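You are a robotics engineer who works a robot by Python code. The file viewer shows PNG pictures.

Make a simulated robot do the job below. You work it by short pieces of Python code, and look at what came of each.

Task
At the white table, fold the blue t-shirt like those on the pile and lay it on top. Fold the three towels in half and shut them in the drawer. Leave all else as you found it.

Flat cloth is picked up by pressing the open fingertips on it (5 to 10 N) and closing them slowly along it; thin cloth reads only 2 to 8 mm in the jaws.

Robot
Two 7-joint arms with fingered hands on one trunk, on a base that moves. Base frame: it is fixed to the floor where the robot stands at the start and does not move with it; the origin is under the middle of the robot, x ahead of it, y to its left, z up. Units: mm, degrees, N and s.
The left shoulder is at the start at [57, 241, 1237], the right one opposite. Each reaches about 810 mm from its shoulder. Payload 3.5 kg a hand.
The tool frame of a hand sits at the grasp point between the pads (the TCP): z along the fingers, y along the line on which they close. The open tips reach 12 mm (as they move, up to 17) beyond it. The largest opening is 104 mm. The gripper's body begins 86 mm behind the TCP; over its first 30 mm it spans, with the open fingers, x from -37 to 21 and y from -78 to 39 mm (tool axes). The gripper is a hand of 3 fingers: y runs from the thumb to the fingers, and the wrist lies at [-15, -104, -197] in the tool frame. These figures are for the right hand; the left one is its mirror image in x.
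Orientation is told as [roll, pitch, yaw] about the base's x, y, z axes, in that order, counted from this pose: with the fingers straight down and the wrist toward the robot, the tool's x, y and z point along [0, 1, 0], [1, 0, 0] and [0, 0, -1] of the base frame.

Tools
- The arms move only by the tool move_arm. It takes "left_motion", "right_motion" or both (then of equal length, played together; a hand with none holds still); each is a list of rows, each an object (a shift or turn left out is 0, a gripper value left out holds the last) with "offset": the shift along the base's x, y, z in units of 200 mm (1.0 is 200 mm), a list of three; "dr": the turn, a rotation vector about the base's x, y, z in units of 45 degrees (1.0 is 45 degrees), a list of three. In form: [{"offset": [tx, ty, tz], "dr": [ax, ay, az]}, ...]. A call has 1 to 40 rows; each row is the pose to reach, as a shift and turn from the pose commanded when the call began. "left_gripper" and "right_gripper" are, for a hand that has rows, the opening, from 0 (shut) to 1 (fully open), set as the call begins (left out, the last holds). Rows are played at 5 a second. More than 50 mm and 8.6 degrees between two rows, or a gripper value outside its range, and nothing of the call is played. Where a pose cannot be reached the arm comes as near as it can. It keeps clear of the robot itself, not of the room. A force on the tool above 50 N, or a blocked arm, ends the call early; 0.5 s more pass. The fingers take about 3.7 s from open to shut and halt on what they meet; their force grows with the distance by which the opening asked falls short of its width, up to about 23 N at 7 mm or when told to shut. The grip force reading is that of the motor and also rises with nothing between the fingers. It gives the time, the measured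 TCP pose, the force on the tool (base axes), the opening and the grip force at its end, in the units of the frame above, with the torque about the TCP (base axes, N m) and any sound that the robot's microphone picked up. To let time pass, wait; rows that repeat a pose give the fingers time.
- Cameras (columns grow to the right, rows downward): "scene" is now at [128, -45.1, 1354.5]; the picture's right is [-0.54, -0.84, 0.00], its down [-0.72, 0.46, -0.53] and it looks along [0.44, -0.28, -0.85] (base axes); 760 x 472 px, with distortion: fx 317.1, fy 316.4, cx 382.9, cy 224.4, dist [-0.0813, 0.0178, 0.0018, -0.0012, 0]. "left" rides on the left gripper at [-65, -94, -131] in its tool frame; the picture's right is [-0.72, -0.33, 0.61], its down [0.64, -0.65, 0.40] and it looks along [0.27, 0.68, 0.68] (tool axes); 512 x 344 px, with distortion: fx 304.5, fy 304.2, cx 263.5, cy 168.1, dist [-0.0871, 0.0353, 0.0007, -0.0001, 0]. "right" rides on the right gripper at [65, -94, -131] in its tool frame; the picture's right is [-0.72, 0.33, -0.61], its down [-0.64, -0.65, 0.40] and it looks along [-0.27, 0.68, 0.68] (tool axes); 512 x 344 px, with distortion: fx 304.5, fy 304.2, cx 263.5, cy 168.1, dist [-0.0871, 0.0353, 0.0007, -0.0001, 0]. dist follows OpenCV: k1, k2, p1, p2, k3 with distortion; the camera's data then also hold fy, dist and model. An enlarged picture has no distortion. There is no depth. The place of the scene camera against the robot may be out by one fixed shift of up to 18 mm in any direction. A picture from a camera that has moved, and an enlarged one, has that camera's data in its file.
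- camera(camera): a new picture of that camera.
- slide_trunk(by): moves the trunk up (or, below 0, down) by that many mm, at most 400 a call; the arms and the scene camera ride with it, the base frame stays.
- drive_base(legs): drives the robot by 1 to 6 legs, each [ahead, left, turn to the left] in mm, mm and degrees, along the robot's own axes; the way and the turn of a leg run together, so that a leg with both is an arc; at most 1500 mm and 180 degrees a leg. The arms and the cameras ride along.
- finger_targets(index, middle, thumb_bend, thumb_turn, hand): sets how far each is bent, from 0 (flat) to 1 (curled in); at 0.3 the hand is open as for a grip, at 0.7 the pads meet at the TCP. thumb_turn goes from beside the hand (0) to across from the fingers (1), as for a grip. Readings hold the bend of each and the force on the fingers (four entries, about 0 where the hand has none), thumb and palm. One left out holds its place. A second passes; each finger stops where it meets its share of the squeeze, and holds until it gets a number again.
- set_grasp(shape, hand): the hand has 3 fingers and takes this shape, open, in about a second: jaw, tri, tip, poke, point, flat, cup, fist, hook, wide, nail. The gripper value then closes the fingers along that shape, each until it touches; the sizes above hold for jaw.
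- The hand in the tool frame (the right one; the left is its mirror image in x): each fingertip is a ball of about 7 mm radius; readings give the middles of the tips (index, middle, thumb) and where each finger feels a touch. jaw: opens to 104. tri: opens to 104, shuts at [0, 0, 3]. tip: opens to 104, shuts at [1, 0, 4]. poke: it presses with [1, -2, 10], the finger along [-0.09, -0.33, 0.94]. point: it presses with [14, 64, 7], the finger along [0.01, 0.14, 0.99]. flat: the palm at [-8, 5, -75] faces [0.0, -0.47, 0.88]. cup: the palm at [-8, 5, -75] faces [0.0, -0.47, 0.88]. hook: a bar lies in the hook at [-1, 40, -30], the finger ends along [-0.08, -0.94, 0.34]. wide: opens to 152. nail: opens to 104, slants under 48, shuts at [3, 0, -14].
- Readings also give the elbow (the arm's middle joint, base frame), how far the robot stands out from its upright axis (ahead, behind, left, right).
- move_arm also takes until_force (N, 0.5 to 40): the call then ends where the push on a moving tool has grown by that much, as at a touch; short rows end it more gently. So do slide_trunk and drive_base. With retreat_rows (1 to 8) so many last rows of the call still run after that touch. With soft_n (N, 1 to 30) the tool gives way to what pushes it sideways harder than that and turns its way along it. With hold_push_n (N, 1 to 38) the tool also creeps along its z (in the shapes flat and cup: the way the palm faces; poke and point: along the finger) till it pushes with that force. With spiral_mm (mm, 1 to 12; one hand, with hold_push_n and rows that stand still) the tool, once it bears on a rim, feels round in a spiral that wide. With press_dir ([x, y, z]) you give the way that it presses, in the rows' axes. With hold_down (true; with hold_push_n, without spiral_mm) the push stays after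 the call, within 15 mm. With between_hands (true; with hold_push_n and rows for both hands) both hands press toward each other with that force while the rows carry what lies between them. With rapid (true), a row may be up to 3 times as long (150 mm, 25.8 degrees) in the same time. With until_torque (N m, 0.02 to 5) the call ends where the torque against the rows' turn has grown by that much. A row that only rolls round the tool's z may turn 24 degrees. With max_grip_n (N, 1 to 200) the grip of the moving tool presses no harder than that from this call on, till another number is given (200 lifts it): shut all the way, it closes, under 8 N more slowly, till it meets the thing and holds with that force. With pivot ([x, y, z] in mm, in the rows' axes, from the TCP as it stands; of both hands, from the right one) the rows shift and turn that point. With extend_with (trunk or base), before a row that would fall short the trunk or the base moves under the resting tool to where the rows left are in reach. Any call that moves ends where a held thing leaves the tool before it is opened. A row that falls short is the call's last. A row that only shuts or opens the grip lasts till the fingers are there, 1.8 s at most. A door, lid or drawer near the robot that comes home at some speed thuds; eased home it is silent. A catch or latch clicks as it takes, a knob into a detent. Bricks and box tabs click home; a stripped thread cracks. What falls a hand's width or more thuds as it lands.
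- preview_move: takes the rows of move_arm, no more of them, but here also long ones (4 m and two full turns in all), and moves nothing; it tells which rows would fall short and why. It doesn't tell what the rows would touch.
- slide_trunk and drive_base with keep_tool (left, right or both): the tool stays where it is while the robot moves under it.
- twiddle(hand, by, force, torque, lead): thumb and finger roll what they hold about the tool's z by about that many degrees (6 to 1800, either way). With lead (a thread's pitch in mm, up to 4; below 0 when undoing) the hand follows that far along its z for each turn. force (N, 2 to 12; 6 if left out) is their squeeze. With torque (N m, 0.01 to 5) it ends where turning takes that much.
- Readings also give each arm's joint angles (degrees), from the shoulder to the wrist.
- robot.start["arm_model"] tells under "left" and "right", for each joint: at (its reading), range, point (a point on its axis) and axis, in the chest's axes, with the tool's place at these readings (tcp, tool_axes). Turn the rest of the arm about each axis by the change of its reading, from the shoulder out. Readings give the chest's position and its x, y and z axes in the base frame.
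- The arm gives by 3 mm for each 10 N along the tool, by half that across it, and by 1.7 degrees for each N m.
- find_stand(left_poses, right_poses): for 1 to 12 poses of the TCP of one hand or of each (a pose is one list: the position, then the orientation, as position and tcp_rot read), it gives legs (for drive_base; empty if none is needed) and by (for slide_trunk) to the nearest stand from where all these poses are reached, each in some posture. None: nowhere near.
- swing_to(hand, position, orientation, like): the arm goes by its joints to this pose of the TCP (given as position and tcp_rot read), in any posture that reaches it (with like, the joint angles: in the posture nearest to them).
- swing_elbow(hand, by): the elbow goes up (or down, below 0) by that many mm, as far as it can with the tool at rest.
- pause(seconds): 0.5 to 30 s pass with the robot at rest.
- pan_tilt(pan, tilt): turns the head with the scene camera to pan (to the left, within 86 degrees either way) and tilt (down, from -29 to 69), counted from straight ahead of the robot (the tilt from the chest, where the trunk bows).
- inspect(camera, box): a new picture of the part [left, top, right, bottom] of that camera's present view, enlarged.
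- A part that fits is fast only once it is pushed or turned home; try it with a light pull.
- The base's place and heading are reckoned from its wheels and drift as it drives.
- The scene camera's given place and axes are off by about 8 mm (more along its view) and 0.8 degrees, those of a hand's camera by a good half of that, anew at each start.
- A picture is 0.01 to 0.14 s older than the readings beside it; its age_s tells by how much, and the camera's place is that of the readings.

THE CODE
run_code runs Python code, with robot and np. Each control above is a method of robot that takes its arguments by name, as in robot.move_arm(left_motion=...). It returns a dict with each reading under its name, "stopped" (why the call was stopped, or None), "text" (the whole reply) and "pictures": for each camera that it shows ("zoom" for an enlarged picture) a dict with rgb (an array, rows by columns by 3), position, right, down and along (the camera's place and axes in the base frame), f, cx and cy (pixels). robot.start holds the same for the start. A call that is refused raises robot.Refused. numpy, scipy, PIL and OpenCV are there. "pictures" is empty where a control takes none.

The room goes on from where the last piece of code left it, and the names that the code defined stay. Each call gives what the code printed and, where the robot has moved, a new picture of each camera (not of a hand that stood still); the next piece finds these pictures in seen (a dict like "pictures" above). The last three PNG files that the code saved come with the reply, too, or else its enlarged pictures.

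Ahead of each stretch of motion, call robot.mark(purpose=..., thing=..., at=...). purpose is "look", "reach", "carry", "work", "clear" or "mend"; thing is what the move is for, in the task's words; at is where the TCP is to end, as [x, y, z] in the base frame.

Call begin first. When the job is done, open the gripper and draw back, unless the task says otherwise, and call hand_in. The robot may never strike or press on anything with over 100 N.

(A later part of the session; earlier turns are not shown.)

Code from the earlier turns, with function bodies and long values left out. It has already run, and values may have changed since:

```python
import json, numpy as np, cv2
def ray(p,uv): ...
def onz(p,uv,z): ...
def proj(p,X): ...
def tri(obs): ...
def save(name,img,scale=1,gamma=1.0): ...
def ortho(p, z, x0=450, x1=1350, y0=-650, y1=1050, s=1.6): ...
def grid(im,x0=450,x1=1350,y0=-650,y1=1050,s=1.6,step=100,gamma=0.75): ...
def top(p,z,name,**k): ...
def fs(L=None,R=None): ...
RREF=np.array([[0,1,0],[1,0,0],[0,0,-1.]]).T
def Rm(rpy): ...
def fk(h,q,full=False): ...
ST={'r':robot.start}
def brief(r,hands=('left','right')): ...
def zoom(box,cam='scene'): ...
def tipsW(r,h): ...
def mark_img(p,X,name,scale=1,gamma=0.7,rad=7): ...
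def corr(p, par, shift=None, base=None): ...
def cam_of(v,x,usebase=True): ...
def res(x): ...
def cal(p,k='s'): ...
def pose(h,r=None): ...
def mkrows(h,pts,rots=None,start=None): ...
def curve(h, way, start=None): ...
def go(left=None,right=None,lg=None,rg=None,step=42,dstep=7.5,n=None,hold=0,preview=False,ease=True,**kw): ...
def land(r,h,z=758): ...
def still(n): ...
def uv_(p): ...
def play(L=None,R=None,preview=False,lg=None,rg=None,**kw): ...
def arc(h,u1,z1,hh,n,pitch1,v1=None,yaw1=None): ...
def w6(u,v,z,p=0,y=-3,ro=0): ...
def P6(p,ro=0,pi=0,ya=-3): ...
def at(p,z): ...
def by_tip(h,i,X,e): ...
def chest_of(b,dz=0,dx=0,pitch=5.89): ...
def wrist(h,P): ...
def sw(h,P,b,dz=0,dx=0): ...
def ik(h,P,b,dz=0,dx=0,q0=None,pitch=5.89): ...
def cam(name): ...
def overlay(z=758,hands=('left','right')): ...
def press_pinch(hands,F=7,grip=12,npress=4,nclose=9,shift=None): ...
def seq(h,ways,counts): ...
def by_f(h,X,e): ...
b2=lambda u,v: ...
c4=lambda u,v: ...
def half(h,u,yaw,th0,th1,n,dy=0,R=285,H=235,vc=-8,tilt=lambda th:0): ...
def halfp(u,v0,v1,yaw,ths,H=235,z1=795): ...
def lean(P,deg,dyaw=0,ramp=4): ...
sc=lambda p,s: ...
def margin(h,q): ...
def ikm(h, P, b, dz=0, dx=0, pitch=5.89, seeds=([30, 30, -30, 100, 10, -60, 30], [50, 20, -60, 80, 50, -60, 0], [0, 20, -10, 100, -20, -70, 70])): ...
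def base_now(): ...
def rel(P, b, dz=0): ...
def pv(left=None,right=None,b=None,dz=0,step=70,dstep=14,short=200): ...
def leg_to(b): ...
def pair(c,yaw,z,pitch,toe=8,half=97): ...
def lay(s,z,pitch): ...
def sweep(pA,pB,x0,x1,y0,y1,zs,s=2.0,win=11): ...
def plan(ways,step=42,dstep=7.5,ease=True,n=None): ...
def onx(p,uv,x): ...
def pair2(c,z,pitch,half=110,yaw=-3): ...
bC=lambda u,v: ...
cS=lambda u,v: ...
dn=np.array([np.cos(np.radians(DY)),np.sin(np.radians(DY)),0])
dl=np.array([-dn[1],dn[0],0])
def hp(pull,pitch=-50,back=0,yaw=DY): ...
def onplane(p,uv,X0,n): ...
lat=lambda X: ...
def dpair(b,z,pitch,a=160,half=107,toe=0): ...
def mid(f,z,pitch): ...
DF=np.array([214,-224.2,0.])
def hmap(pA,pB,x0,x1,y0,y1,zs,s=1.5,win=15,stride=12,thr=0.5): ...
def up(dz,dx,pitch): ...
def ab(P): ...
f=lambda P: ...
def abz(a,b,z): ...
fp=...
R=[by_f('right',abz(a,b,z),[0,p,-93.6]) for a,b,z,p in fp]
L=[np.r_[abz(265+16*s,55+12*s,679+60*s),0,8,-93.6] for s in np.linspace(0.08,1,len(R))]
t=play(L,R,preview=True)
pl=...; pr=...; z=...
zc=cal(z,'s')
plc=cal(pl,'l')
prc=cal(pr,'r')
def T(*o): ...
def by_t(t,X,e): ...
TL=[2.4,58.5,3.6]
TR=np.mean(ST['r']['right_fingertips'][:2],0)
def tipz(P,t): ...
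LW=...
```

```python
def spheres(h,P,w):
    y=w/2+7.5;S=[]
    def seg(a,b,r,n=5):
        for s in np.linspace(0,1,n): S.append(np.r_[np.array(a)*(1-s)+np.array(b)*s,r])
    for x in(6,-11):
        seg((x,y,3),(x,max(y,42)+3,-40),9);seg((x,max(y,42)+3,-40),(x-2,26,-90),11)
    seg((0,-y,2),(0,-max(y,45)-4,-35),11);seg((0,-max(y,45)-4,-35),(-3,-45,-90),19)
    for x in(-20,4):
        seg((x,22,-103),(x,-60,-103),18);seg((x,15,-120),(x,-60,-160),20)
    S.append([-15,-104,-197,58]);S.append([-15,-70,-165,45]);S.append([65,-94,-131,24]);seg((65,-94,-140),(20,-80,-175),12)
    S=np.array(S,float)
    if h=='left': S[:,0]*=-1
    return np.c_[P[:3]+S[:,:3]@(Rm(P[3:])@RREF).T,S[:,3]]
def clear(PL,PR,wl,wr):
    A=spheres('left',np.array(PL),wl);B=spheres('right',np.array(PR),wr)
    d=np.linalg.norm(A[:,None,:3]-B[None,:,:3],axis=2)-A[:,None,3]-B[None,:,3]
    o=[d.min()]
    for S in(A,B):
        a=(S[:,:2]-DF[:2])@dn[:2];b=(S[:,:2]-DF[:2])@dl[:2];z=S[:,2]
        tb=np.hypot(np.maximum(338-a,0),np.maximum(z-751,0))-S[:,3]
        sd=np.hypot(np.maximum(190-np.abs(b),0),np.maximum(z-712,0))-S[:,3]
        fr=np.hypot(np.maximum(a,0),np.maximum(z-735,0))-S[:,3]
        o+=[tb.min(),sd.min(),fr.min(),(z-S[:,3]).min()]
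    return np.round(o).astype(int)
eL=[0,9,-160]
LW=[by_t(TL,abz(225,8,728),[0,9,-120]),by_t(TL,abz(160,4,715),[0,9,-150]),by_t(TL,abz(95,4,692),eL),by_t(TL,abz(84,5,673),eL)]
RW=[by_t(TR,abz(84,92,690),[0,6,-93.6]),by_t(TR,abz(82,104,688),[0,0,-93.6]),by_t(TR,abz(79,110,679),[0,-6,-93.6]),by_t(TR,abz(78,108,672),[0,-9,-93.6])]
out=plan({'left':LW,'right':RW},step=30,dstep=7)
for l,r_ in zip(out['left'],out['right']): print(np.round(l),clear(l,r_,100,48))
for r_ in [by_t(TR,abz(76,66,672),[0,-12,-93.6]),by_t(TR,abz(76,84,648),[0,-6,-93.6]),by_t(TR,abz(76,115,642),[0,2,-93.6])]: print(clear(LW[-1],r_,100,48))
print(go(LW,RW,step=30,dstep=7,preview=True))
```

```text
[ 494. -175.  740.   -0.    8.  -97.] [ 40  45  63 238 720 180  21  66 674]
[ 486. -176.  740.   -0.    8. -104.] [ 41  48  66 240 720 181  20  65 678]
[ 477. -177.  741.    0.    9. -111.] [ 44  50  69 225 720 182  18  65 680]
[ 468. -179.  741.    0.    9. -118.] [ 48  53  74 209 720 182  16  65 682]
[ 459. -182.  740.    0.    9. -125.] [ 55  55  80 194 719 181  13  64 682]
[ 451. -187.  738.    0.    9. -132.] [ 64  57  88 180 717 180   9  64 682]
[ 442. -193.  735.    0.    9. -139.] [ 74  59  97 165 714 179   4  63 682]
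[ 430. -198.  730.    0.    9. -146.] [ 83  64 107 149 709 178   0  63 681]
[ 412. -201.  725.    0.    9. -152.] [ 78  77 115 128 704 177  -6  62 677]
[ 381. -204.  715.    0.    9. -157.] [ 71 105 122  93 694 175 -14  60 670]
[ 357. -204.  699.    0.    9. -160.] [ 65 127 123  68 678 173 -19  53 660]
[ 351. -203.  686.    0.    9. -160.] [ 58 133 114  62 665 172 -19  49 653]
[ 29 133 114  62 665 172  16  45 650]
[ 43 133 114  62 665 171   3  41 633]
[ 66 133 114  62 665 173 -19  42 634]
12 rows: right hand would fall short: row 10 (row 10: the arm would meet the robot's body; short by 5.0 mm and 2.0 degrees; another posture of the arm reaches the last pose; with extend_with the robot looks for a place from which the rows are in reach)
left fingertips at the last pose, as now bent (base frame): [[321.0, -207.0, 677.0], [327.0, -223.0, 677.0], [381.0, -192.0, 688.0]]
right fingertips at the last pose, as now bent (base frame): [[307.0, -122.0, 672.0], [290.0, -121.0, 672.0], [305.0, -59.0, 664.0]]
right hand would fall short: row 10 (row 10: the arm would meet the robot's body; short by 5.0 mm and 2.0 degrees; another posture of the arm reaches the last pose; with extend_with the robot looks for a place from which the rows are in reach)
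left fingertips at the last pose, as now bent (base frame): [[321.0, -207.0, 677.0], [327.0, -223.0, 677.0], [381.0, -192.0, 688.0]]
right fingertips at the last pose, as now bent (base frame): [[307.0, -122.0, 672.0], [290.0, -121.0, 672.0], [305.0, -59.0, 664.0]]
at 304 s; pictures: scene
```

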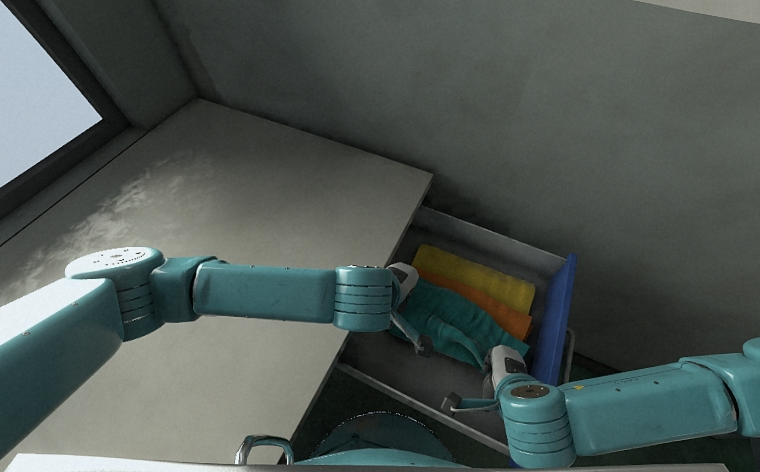

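```python
LW=[by_t(TL,abz(225,8,728),[0,9,-120]),by_t(TL,abz(160,4,715),[0,9,-150]),by_t(TL,abz(97,3,692),eL),by_t(TL,abz(86,4,673),eL)]
RW=[by_t(TR,abz(84,88,688),[0,11,-93.6]),by_t(TR,abz(83,97,688),[0,10,-93.6]),by_t(TR,abz(81,104,680),[0,9,-93.6]),by_t(TR,abz(80,103,672),[0,8,-93.6])]
out=plan({'left':LW,'right':RW},step=30,dstep=7)
for l,r_ in zip(out['left'],out['right']): print(np.round(l),clear(l,r_,100,48))
R2=[by_t(TR,abz(80,85,672),[0,2,-93.6]),by_t(TR,abz(80,66,673),[0,-4,-93.6]),by_t(TR,abz(80,84,648),[0,6,-93.6]),by_t(TR,abz(80,112,642),[0,17,-93.6])]
for r_ in R2: print(clear(LW[-1],r_,100,48))
print(pv(LW+[LW[-1]]*4,RW+R2,step=30,dstep=6))
t=go(LW,RW,step=30,dstep=7,preview=True)
```

```text
[ 494. -175.  740.   -0.    8.  -97.] [ 38  45  63 238 720 181  23  66 674]
[ 486. -176.  740.   -0.    8. -104.] [ 37  48  66 240 720 182  24  65 677]
[ 477. -177.  741.    0.    9. -111.] [ 37  50  69 226 720 184  24  65 679]
[ 468. -179.  741.    0.    9. -118.] [ 38  53  74 210 720 184  24  64 680]
[ 459. -182.  740.    0.    9. -125.] [ 41  55  80 194 719 185  23  64 680]
[ 451. -186.  738.    0.    9. -132.] [ 46  57  88 180 717 185  22  64 680]
[ 442. -192.  735.    0.    9. -139.] [ 52  59  97 166 714 185  20  64 680]
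[ 431. -197.  731.    0.    9. -146.] [ 57  64 106 150 710 185  18  64 680]
[ 414. -201.  725.    0.    9. -152.] [ 58  76 115 129 704 185  15  63 680]
[ 383. -204.  715.    0.    9. -157.] [ 52 103 123  95 694 184   9  62 676]
[ 359. -205.  699.    0.    9. -160.] [ 47 125 124  70 678 182   2  61 670]
[ 353. -204.  686.    0.    9. -160.] [ 43 131 114  64 665 180  -2  59 664]
[ 37 131 114  64 665 176   8  59 664]
[ 25 131 114  64 665 172  23  55 660]
[ 33 131 114  64 665 172  12  48 640]
[ 35 131 114  64 665 175  -6  46 634]
[5, 10, 13, 14, 15, 16, 18, 20] every row is in reach
12 rows: every row is in reach
left fingertips at the last pose, as now bent (base frame): [[323.0, -208.0, 677.0], [328.0, -224.0, 677.0], [383.0, -193.0, 688.0]]
right fingertips at the last pose, as now bent (base frame): [[308.0, -127.0, 672.0], [291.0, -126.0, 672.0], [306.0, -65.0, 682.0]]
at 304 s; pictures: scene
```

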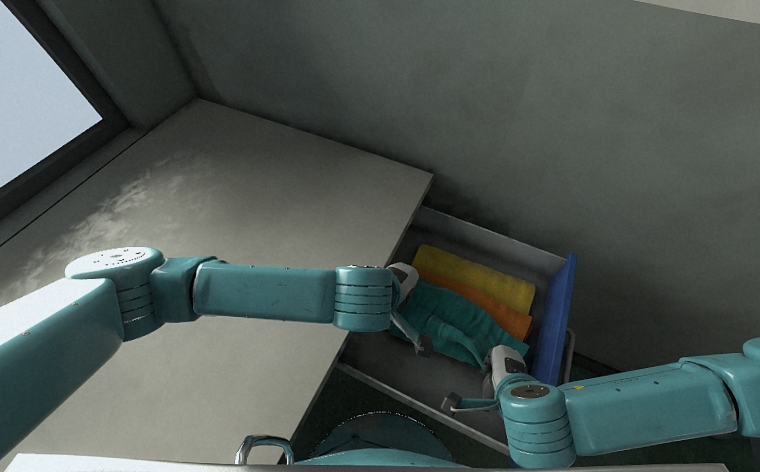

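```python
RW=[by_t(TR,abz(84,87,687),[0,11,-93.6]),by_t(TR,abz(83,94,688),[0,11,-93.6]),by_t(TR,abz(81,98,681),[0,11,-93.6]),by_t(TR,abz(80,98,673),[0,11,-93.6])]
print(clear(LW[-1],RW[-1],100,48))
t=go(LW,RW,step=30,dstep=7,preview=True)
if 'every row' in t:
    robot.mark(purpose='mend',thing='teal towel',at=[float(v) for v in LW[-1][:3]])
    r=go(LW,RW,step=30,dstep=7,lg=1)
    pl=cam('left');pr=cam('right')
    save('b.png',pl['rgb'],2,0.55);save('c.png',pr['rgb'],2,0.6)
    z=zoom((415,285,555,405));save('a.png',z['rgb'],1.6,0.6)
    for h in('left','right'): print(h,[(ab(t),round(t[2])) for t in tipsW(ST['r'],h)])
```

```text
[ 33 131 114  64 665 182   7  59 665]
12 rows: every row is in reach
left fingertips at the last pose, as now bent (base frame): [[323.0, -208.0, 677.0], [328.0, -224.0, 677.0], [383.0, -193.0, 688.0]]
right fingertips at the last pose, as now bent (base frame): [[308.0, -132.0, 673.0], [291.0, -131.0, 673.0], [306.0, -70.0, 686.0]]
t=306.7 stopped=None base=[390.6, 174.2, -69.2] chest=[412.5, 122.2, 1163.1] trunk=[-257.0, 497.0]
  left: p=[352.8, -203.8, 685.6] rot=[0.0, 9.1, -159.9] F=[0.5, 1.1, 0.5] w=97.0 g=0.0 tips=[[-6.0, 58.0, 3.1], [11.1, 59.0, 4.0], [-0.6, -60.6, 2.2]] ff=[0.0, 0.1, 0.1, 0.0, 0.0, 0.0] q=[58.5, -9.2, -93.2, 67.9, 55.9, -51.8, -11.0]
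  right: p=[304.4, -102.1, 683.1] rot=[0.4, 11.0, -93.3] F=[0.2, 0.3, 0.6] w=48.5 g=0.0 tips=[[6.4, 30.3, 4.3], [-11.5, 31.0, 4.0], [0.4, -32.2, 3.6]] ff=[0.0, 0.1, 0.0, 0.0, 0.1, 0.0] q=[41.1, 46.5, -105.1, 132.8, -1.6, -95.9, 122.9]
  left joints allow a turn about the tool's z of: [30.0, -60.0] | right joints allow a turn about the tool's z of: [50.0, -180.0]
left [(array([82.8, 11.7]), 673), (array([88.9, -4.3]), 672), (array([192.1,  53.8]), 693)]
right [(array([89.1, 98.6]), 673), (array([71.2, 97.8]), 673), (array([ 82.8, 159.8]), 686)]
at 308 s; pictures: scene, right, left, b.png, c.png, a.png
```

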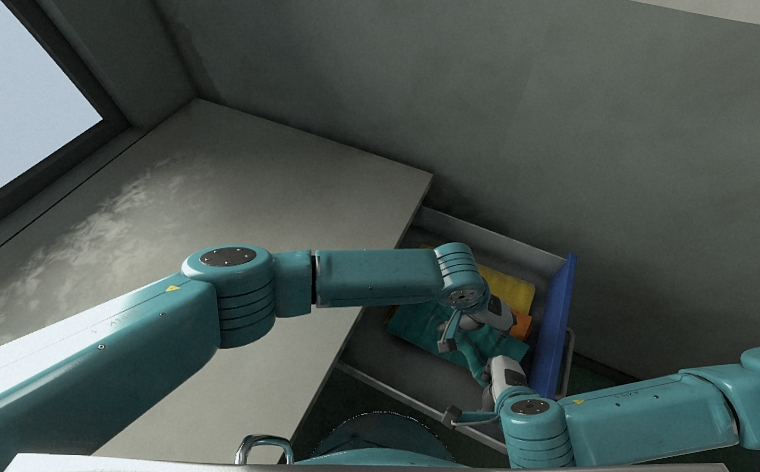

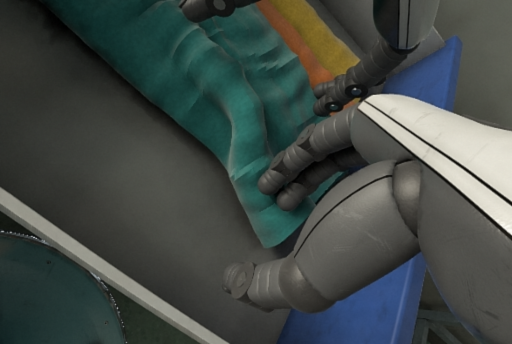

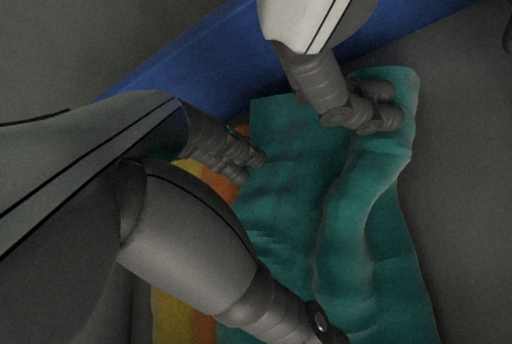

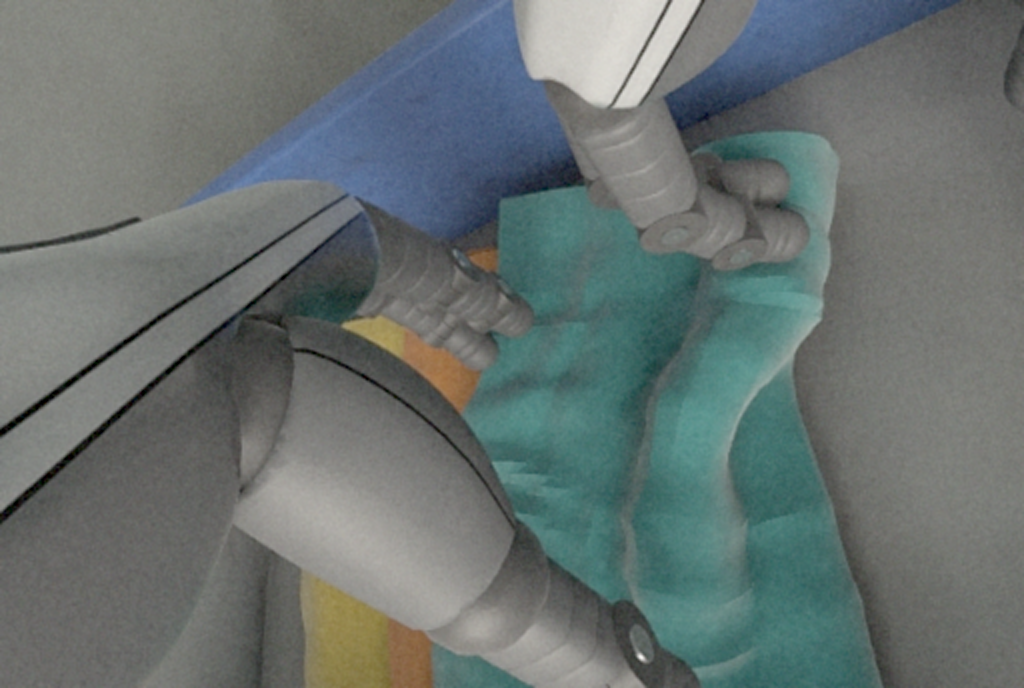

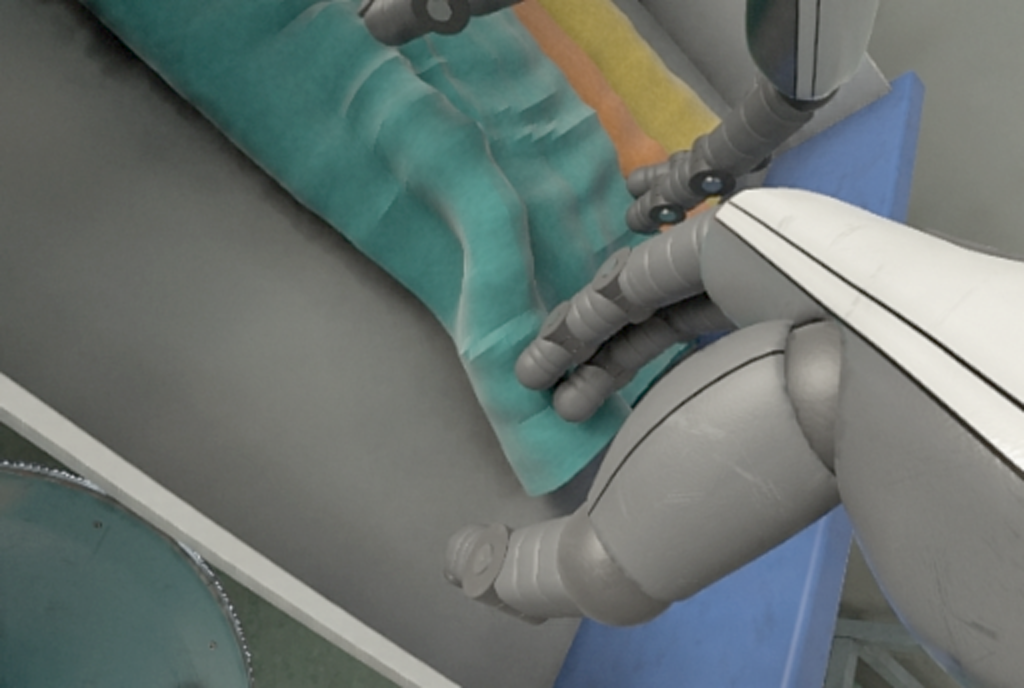

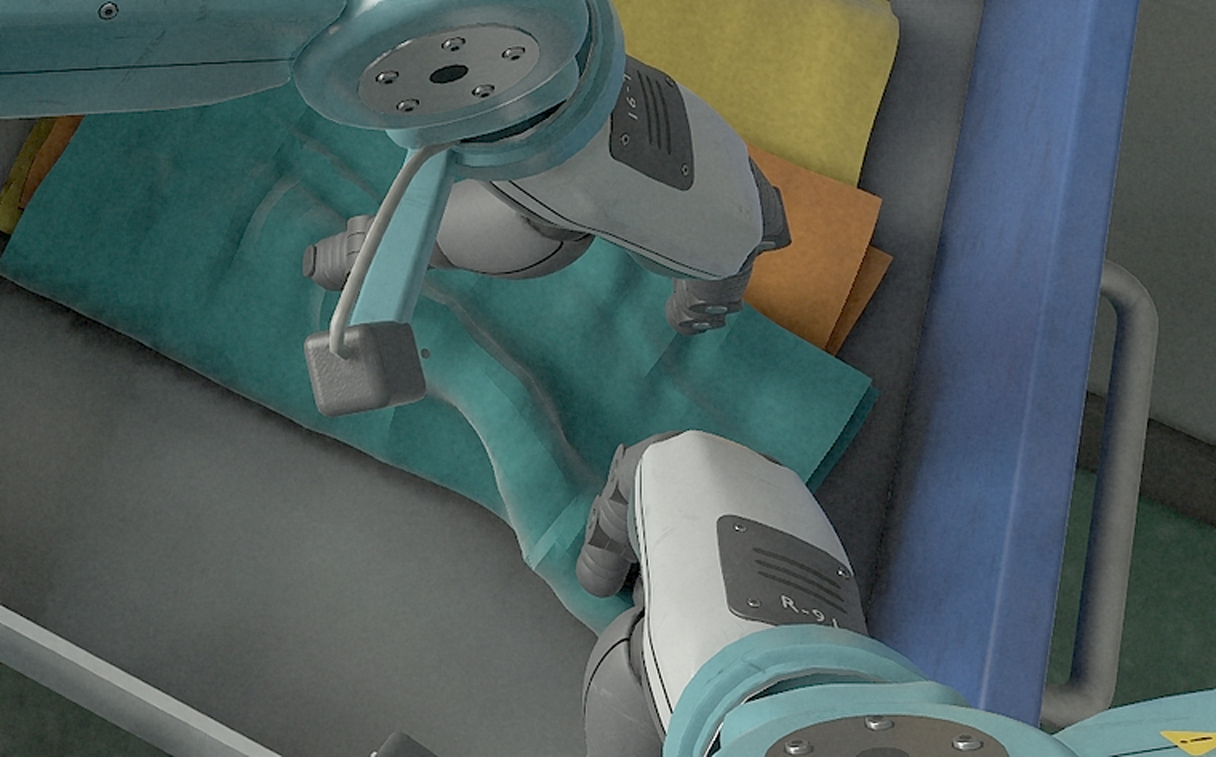

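```python
zc=cal(z,'s');plc=cal(pl,'l');prc=cal(pr,'r')
print('nose kink',T((zc,sc((527,565),1.6)),(prc,sc((462,358),2)),(plc,sc((822,318),2))))
print('end',T((prc,sc((533,495),2)),(plc,sc((838,152),2))))
print('corner',T((zc,sc((871,377),1.6)),(plc,sc((500,199),2))))
lz=zoom((330,40,450,200),'left');lzc=cal(lz,'l');save('a.png',lz['rgb'],2,0.5)
rz=zoom((190,90,350,270),'right');rzc=cal(rz,'r');save('b.png',rz['rgb'],2,0.6)
hmap(plc,prc,240,420,-260,-100,np.arange(625,700,1.5),s=1.0,win=15,stride=10,thr=0.45)
hmap(zc,prc,240,420,-260,-100,np.arange(625,700,1.5),s=1.0,win=15,stride=10,thr=0.45)
top(plc,665,'c.png',x0=200,x1=460,y0=-300,y1=-70,s=0.28,step=20,gamma=0.5)
```

```text
nose kink (array([105.8, 101.4]), np.float64(653.2), [1.2, 0.6, 1.8])
end (array([ 56.2, 122.3]), np.float64(650.1), [0.8, 0.8])
corner (array([20.9,  2.4]), np.float64(661.3), [0.5, 0.5])
  414  698  643    .  643  644    .    .    .    .    .  646  646  638  670  630  625
  404    .    .  698  644  644  644    .    .    .    .    .  646    .  670    .    .
  394  628    .  634  644  644  648    .    .  654  638    .    .    .  650    .    .
  384  628    .  644  644  644  643  636  628  673  672  672    .    .    .    .  661
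  374    .  628  638  644  644  643  634  678  676  674    .    .    .    .  684  679
  364  666  631  642  643  644  667  667  678  686  688    .  661  656    .    .  688
  354    .  666  642  643  643  672  670  682  682    .    .  658  658  658    .  688
  344    .  664  644  642  678  676  680  682    .    .    .  656  656  656    .    .
  334    .  658  655  643  672  668  679  678    .    .  662  660  660  656    .    .
  324  650  652  655  670  670  670  678  676  672    .  660  658  660  654  650  644
  314  652  652  652  670  694    .    .  666  666  664  660  658  656  654  648  643
  304  646  649  678  678    .    .    .  661  662  662  661  660  655  650  644  640
  294  644  644  679    .    .    .    .  660  664  664  661  656    .    .    .  638
  284  644  643  676    .    .    .  662  698  698    .  691    .    .    .  636  634
  274  662    .    .  650    .    .    .  625    .    .  688    .    .    .    .  631
  264    .    .    .  648    .    .  625    .    .    .    .  679    .    .    .  631
  254  652    .    .  648    .    .    .    .  658    .    .    .    .    .    .    .
  244  686    .    .    .    .  690    .  678  676  650  626    .    .  678  688  686
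      -106 -116 -126 -136 -146 -156 -166 -176 -186 -196 -206 -216 -226 -236 -246 -256
  414  636    .  649  625  638  638  655  656  656  694  667    .    .    .    .    .
  404    .    .  648  625  640  640    .  691    .  694  694    .    .    .    .    .
  394  690  630  648  625  640  640    .    .    .    .    .    .    .    .    .    .
  384  688  626  644  638  642  640    .    .    .    .    .    .    .    .    .    .
  374  688  628  642  637  642  640    .    .    .    .    .    .    .    .    .    .
  364    .    .  642  638  640  640  661    .    .    .    .    .    .    .    .    .
  354    .    .  642  637  638  664  664  666  674    .    .    .  696    .    .    .
  344  672  650  638  636  637  664  664  662  674    .    .  668    .    .    .  696
  334    .  658  643  637  637  662  670  667  667  672  661  668  661    .    .    .
  324  634  648  646  643  670  668  668  668  666  690  662  666  679    .    .    .
  314  634  642  644  686    .  672  670  670  696  664  662  662  656  636  632    .
  304    .  638  668  674    .    .  670  656  697  679  660  660  654  637    .    .
  294    .    .  672  674    .    .  662  664    .  679  670  660  636  626    .  668
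  284  625    .  670    .    .    .    .    .    .  690  670  698  625  679  674  670
  274    .  664    .    .    .    .    .    .    .  698    .    .  625  684  648  668
  264    .    .    .    .    .    .    .    .    .    .    .    .    .  670  649  646
  254  684    .    .    .    .    .    .    .    .  697    .    .    .    .    .  643
  244  697    .    .    .  698    .    .    .    .  697    .    .    .    .  643    .
      -106 -116 -126 -136 -146 -156 -166 -176 -186 -196 -206 -216 -226 -236 -246 -256
at 310 s; pictures: a.png, b.png, c.png
```

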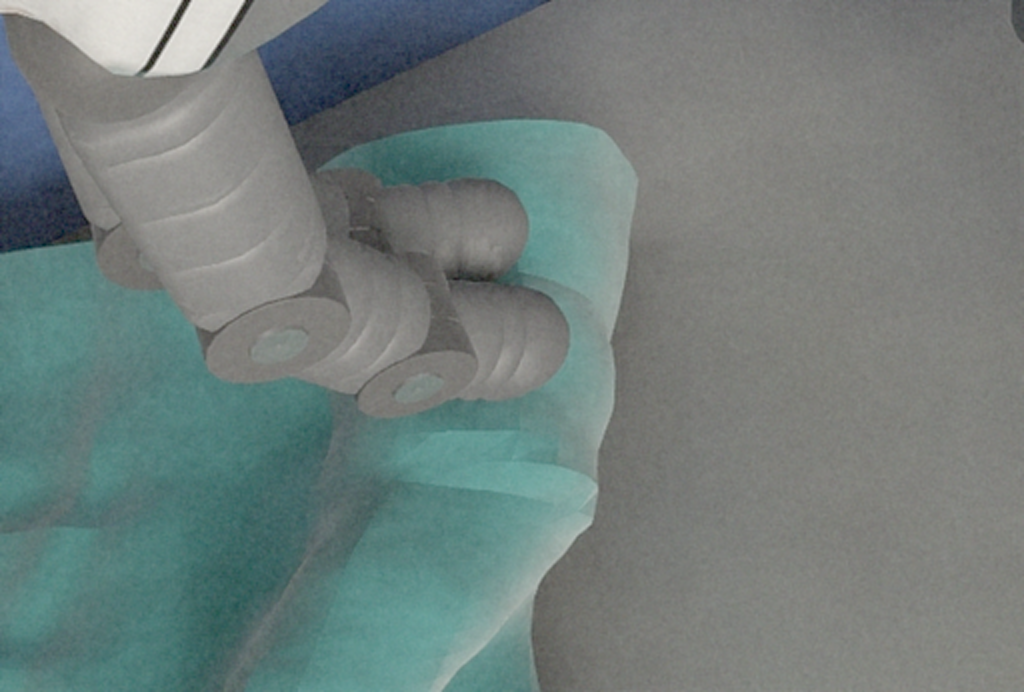

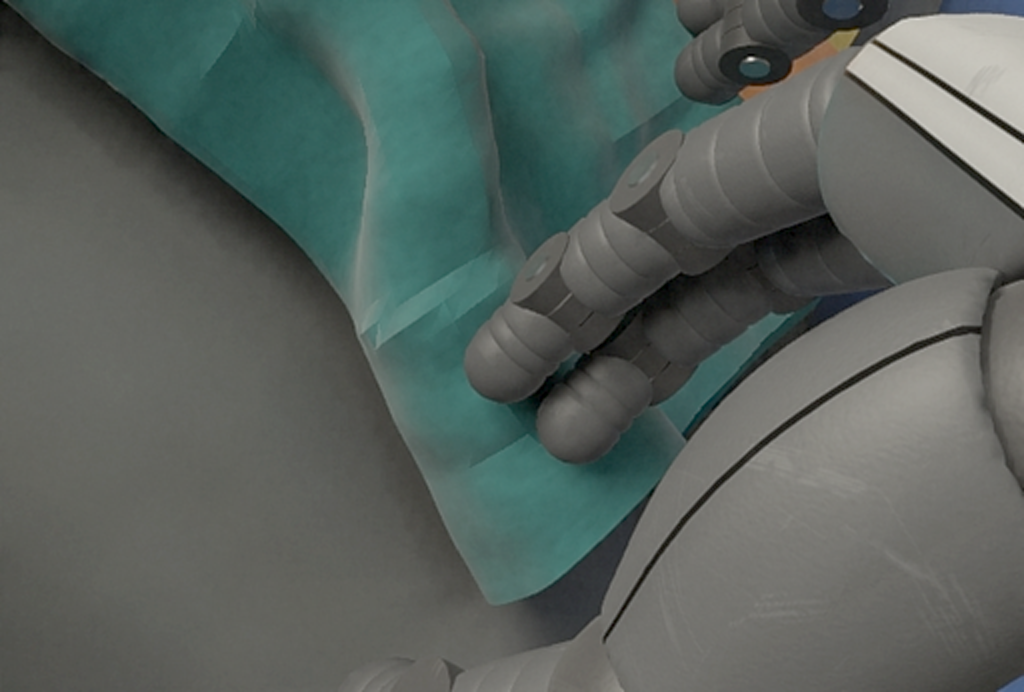

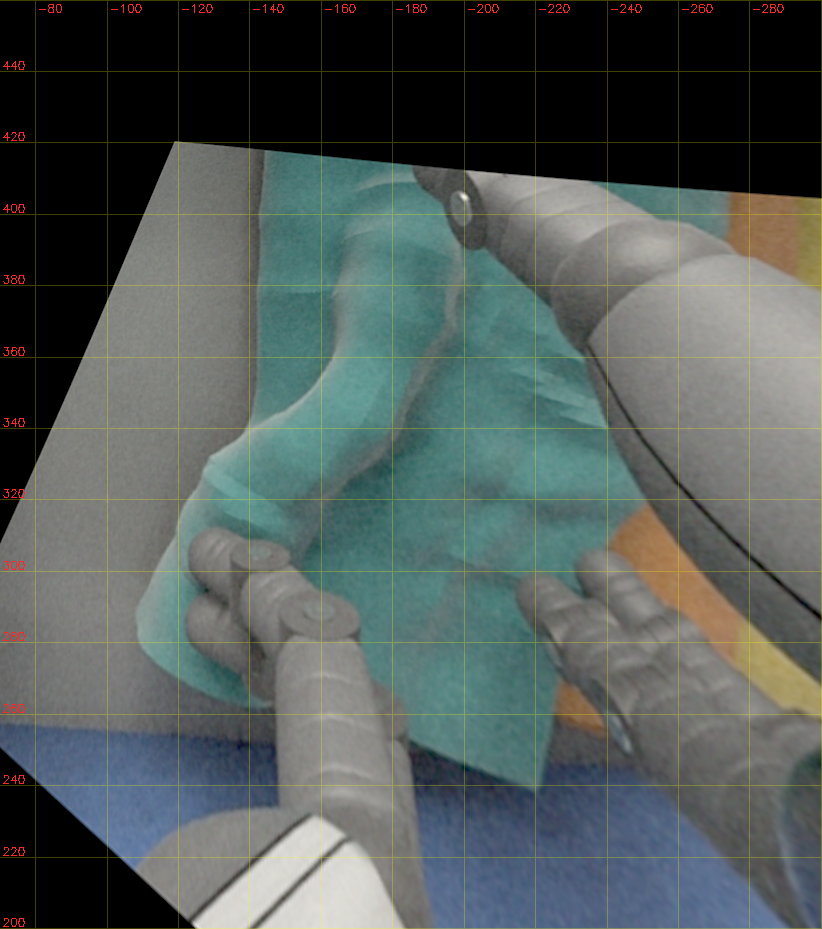

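```python
fp=[(96,3,675,9,-159),(116,2,675,9,-157),(136,2,673,9,-155),(148,8,671,9,-154),(153,20,671,9,-154),(157,33,672,9,-154),(161,46,672,9,-154),(165,59,673,9,-154),(168,72,673,10,-154),(171,84,671,10,-154),(174,95,668,11,-154),(176,104,668,11,-154),(177,108,678,11,-154),(177,107,695,11,-154)]
L=[by_t(TL,abz(a,b,z),[0,p,y]) for a,b,z,p,y in fp]
p0=np.r_[pose('right')]
rp=[(80,97,684,11),(77,92,706,10),(68,84,735,8),(50,72,762,5),(25,60,782,1),(0,48,792,-3),(-22,38,796,-7),(-40,30,797,-10),(-52,25,797,-12),(-60,22,796,-14),(-65,20,795,-15),(-68,19,795,-16),(-70,18,795,-16),(-70,18,795,-16)]
R=[by_t(TR,abz(a,b,z),[0,p,-93.6]) for a,b,z,p in rp]
for l,r_ in zip(L,R): print(clear(l,r_,100,48))
t=play(L,R,preview=True)
print(np.round(hp(370,-46)),np.round(hp(370,-46,60)),np.round(hp(0,-46)))
```

```text
[ 35 122 116  74 667 186  15  60 676]
[ 44 103 115  93 667 198  27  59 698]
[ 58  85 111 113 665 219  45  51 727]
[ 80  74 106 125 663 246  69  41 754]
[108  69  94 130 663 274  89  42 774]
[135  65  82 134 664 295 101  45 780]
[163  61  69 138 664 311 109  45 780]
[169  57  57 142 665 324 114  42 777]
[170  55  45 145 665 333 114  40 775]
[173  52  33 148 663 337 112  37 772]
[174  50  23 150 660 340 111  35 770]
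[175  48  15 152 660 342 110  34 769]
[172  47  13 153 670 344 111  34 769]
[167  47  15 153 687 344 111  34 769]
right hand would fall short: row 3, 4, 5, 6, 7, 8, 9, 10, 11, 12, 13, 14 (row 3: joint 4 at its end (1 is at the shoulder); short by 6.0 mm and 0.0 degrees; the last pose is in reach with the trunk moved by 50.0 mm; with extend_with the robot looks for a place from which the rows are in reach)
left fingertips at the last pose, as now bent (base frame): [[394.0, -121.0, 696.0], [401.0, -136.0, 695.0], [501.0, -76.0, 720.0]]
right fingertips at the last pose, as now bent (base frame): [[153.0, -203.0, 795.0], [136.0, -202.0, 795.0], [151.0, -142.0, 779.0]]
[ 161. -221.  643.    0.  -46.   -4.] [ 118. -218.  685.    0.  -46.   -4.] [ 531. -244.  643.    0.  -46.   -4.]
at 312 s; pictures: scene
```

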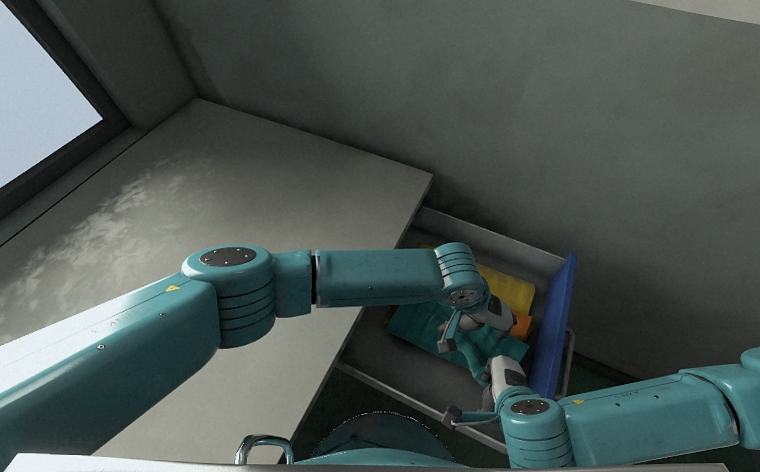

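```python
rp=[(80,97,681,11,-93.6),(77,92,692,11,-93.6),(72,80,703,10,-93),(66,62,715,9,-92),(59,40,730,7,-90),(50,15,746,5,-87),(38,-8,760,2,-83),(22,-25,771,-1,-79),(5,-36,778,-4,-74),(-12,-42,781,-7,-69),(-27,-44,782,-10,-64),(-38,-44,782,-12,-60),(-45,-43,782,-13,-57),(-48,-42,782,-14,-56)]
R=[by_t(TR,abz(a,b,z),[0,p,y]) for a,b,z,p,y in rp]
C=np.array([clear(l,r_,100,48) for l,r_ in zip(L,R)]);print(C.min(0))
t=play(L,R,preview=True)
if 'every row' in t and C.min(0)[[0,1,2,3,5,6,7]].min()>8:
    robot.mark(purpose='mend',thing='teal towel',at=[float(v) for v in L[-1][:3]])
    r=play(L,R)
    pl=cam('left');pr=cam('right')
    save('b.png',pl['rgb'],2,0.55);save('c.png',pr['rgb'],2,0.6)
    z=zoom((380,240,555,400));save('a.png',z['rgb'],1.6,0.6)
```

```text
[ 36  47  13  74 660 185  13  23 673]
right hand would fall short: row 7, 8 (row 7: joint 4 at its end (1 is at the shoulder); short by 10.0 mm and 2.0 degrees; another posture of the arm reaches the last pose; with extend_with the robot looks for a place from which the rows are in reach)
left fingertips at the last pose, as now bent (base frame): [[394.0, -121.0, 696.0], [401.0, -136.0, 695.0], [501.0, -76.0, 720.0]]
right fingertips at the last pose, as now bent (base frame): [[170.0, -259.0, 782.0], [156.0, -268.0, 782.0], [131.0, -211.0, 768.0]]
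at 314 s; pictures: scene
```

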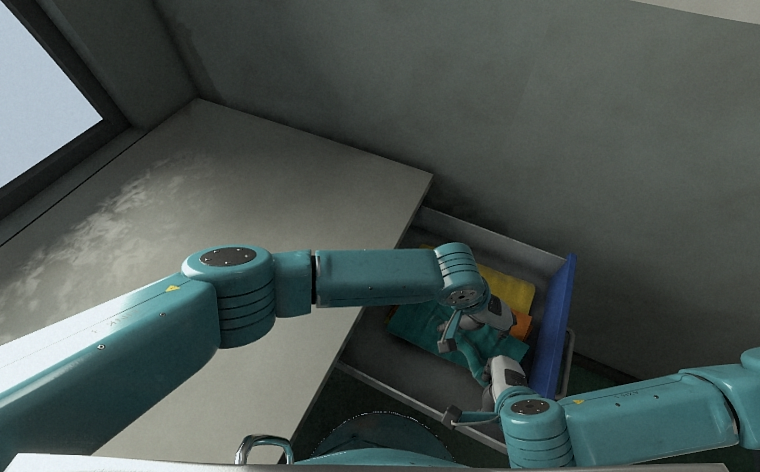

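```python
rp=[(80,97,681,11,-93.6),(77,92,690,11,-92),(73,80,698,10,-89),(68,61,706,9,-85),(62,36,716,7,-81),(56,8,728,5,-77),(48,-18,741,2,-73),(38,-38,754,-1,-69),(24,-50,766,-4,-65),(6,-56,774,-7,-61),(-13,-56,778,-10,-57),(-29,-53,779,-12,-54),(-40,-50,779,-14,-51),(-45,-48,779,-15,-50)]
R=[by_t(TR,abz(a,b,z),[0,p,y]) for a,b,z,p,y in rp]
C=np.array([clear(l,r_,100,48) for l,r_ in zip(L,R)]);print(C.min(0))
t=play(L,R,preview=True)
if 'every row' in t and C.min(0)[[0,1,2,3,5,6,7]].min()>8:
    robot.mark(purpose='mend',thing='teal towel',at=[float(v) for v in L[-1][:3]])
    r=play(L,R)
    pl=cam('left');pr=cam('right')
    save('b.png',pl['rgb'],2,0.55);save('c.png',pr['rgb'],2,0.6)
    z=zoom((380,240,555,400));save('a.png',z['rgb'],1.6,0.6)
```

```text
[ 36  47  13  74 660 185  13  14 673]
every row is in reach
left fingertips at the last pose, as now bent (base frame): [[394.0, -121.0, 696.0], [401.0, -136.0, 695.0], [501.0, -76.0, 720.0]]
right fingertips at the last pose, as now bent (base frame): [[172.0, -264.0, 779.0], [159.0, -275.0, 779.0], [129.0, -221.0, 764.0]]
t=319.4 stopped=None base=[390.5, 174.2, -69.2] chest=[412.7, 121.7, 1162.1] trunk=[-257.0, 497.0]
  left: p=[448.1, -101.8, 709.9] rot=[0.1, 11.0, -154.0] F=[0.0, 0.8, 1.1] w=97.0 g=0.1 tips=[[-6.0, 58.0, 3.1], [11.1, 59.0, 4.0], [-0.6, -60.6, 2.2]] ff=[0.0, 0.0, 0.0, 0.1, 0.0, 0.0] q=[55.9, 16.2, -94.8, 108.5, 40.1, -62.8, 11.0]
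  right: p=[148.1, -244.0, 774.6] rot=[-0.1, -14.6, -50.3] F=[0.9, -0.3, 0.6] w=48.5 g=0.1 tips=[[6.4, 30.3, 4.3], [-11.5, 31.0, 4.0], [0.4, -32.2, 3.6]] ff=[0.1, 0.0, 0.0, 0.0, 0.1, 0.0] q=[63.4, 101.4, -117.7, 127.2, -67.3, -23.0, 132.0]
  left joints allow a turn about the tool's z of: [120.0, -40.0] | right joints allow a turn about the tool's z of: [110.0, -10.0]
at 320 s; pictures: scene, right, left, b.png, c.png, a.png
```

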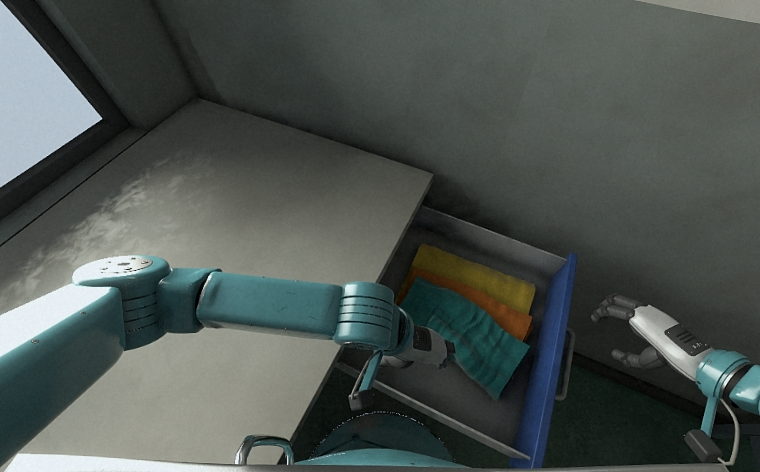

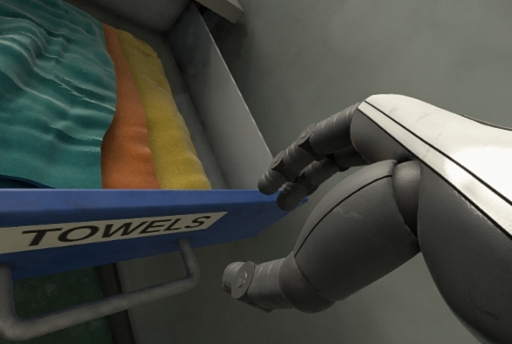

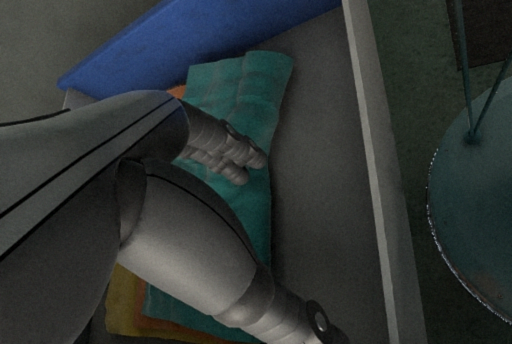

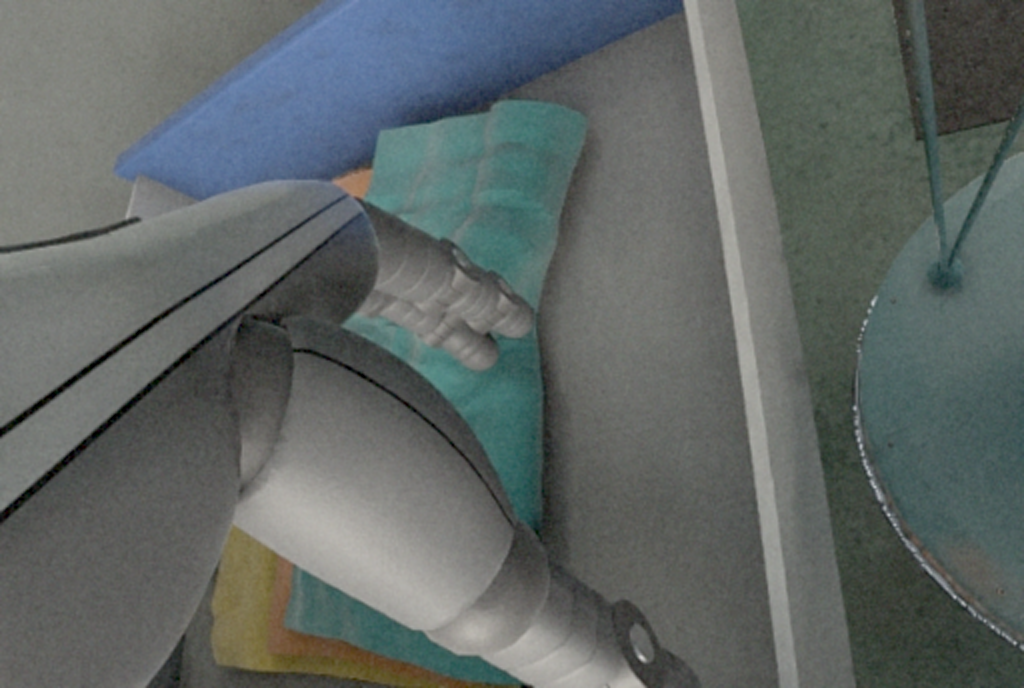

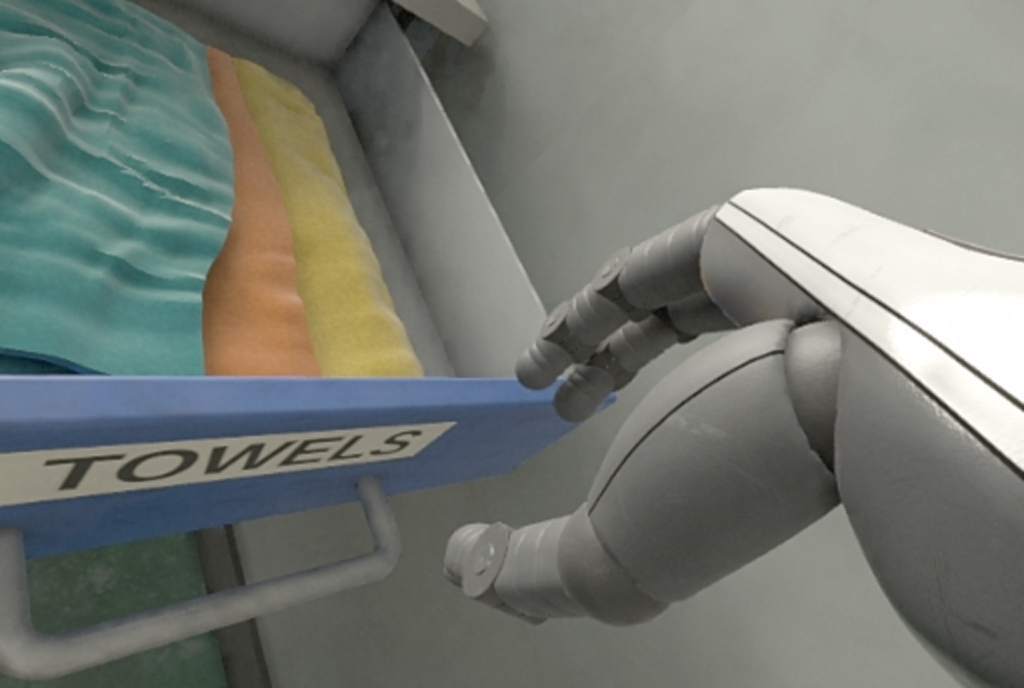

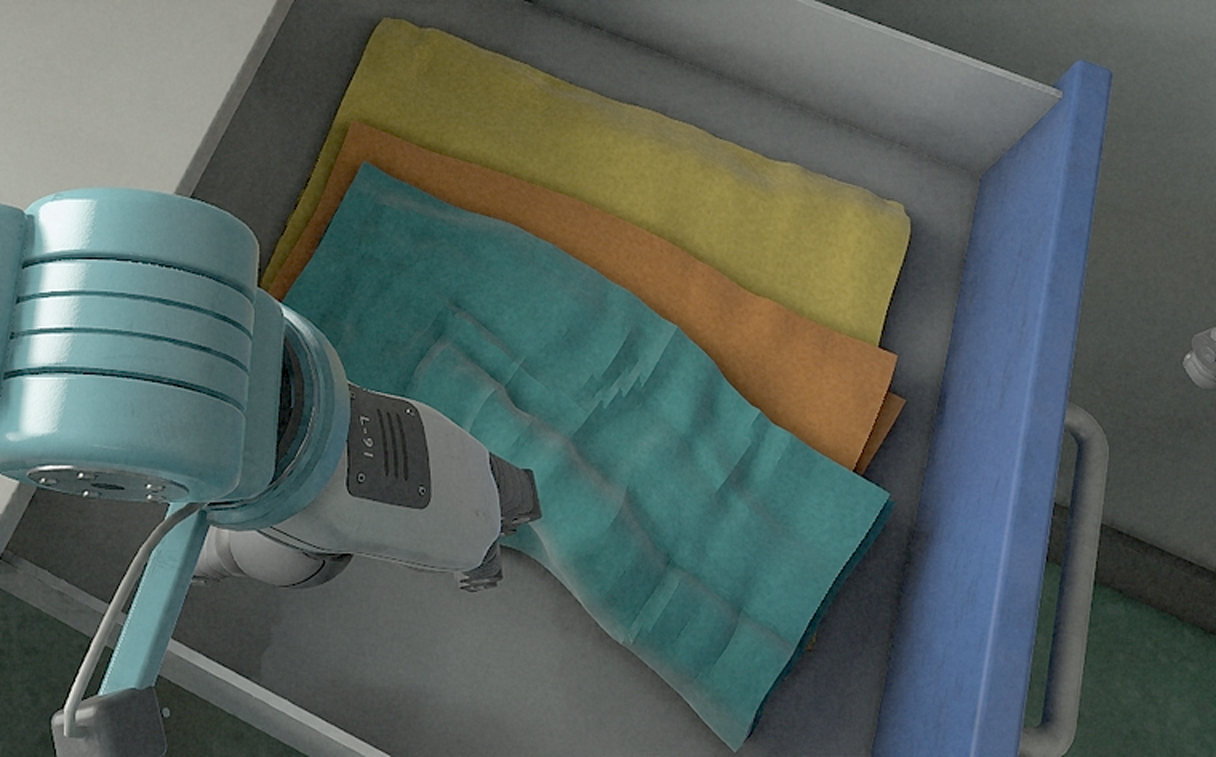

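```python
zc=cal(z,'s');plc=cal(pl,'l');prc=cal(pr,'r')
for nm,uv,zz in [('corner L',(365,160),660),('edge',(510,225),658),('edge',(678,325),658),('edge',(770,420),660),('corner R',(890,494),660),('fold R',(737,750),640),('fold',(625,643),648),('fold',(540,565),648),('fold',(505,545),648)]:
    print(nm,ab(onz(zc,sc(uv,1.6),zz)))
print('left cam: corner',ab(onz(plc,sc((283,628),2),658)),'fold',[ab(onz(plc,sc(u,2),645)) for u in[(585,118),(555,245),(538,330),(543,400),(541,520)]])
hmap(zc,prc,300,500,-290,-130,np.arange(630,700,1.5),s=1.0,win=15,stride=10,thr=0.4)
rz=zoom((0,0,180,200),'right');save('b.png',rz['rgb'],2,0.7)
lz=zoom((130,270,300,344),'left');save('c.png',lz['rgb'],2,0.5)
top(zc,655,'a.png',x0=200,x1=540,y0=-420,y1=-70,s=0.36,step=20,gamma=0.6)
```

```text
corner L [277.9 -47.6]
edge [203.7 -46.3]
edge [119.5 -32.6]
edge [72.8 -7.1]
corner R [20.1  2.1]
fold R [ 51.3 119. ]
fold [103.6 102.3]
fold [144.   88.6]
fold [159.8  87.3]
left cam: corner [282.3 -46.5] fold [array([ 58.4, 122.8]), array([119.9, 103.3]), array([158.2,  92.9]), array([189.6,  94.2]), array([237.6,  91.4])]
  494    .    .    .    .    .    .  648    .  645  640  640  640  642  630  630  686
  484    .    .    .    .    .    .  648  648  674  646  663  666  640  640  630  636
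  474    .    .    .    .    .  656    .  630    .  657  630  630    .    .  663  693
  464    .    .    .    .    .    .  656  664  663  657    .  642    .  664  664  666
  454    .    .    .    .    .  666  650  657  644  664  676  642  666  666  664  669
  444    .    .    .    .    .    .  666  666  666    .  668    .  666  664  658  672
  434    .    .    .  668  680    .  666  666  662  662  664  662  630  663  660  660
  424    .    .    .    .    .  680  682  663  662  662  663  663    .    .  660  660
  414    .    .    .    .    .  666  670  670  662  663  663  663    .    .  662  662
  404    .    .    .    .    .  663    .    .  663  663  663  664  664  664  664  664
  394    .    .    .  676  675  664  633  634  662  663  664  666  664  664  672  670
  384    .    .    .  682  684  663  662  662  662  663  666  666  645  675  680  658
  374    .    .    .    .    .  676  674  638  663  663  663  645  663  645  676  654
  364    .    .    .    .    .    .  663  663  663  663  664  664  663  693  674  654
  354    .    .    .    .    .  666  663  663  663  663  663  664  663  686  658  648
  344    .    .    .    .    .  687  663  663  663  663  663  664  663  663  658  648
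  334    .    .    .    .    .  687  663  663  663  663  664  664  664  663  658  648
  324    .    .    .    .    .  666  664  663  664  664  638  663  663  663  652  648
  314    .    .    .  664    .  666  664  663  663  638  639  662  662  660  650  648
  304    .    .    .  654  652  666  664  664  663  662  660  660  660  650  648  648
      -136 -146 -156 -166 -176 -186 -196 -206 -216 -226 -236 -246 -256 -266 -276 -286
at 323 s; pictures: b.png, c.png, a.png
```

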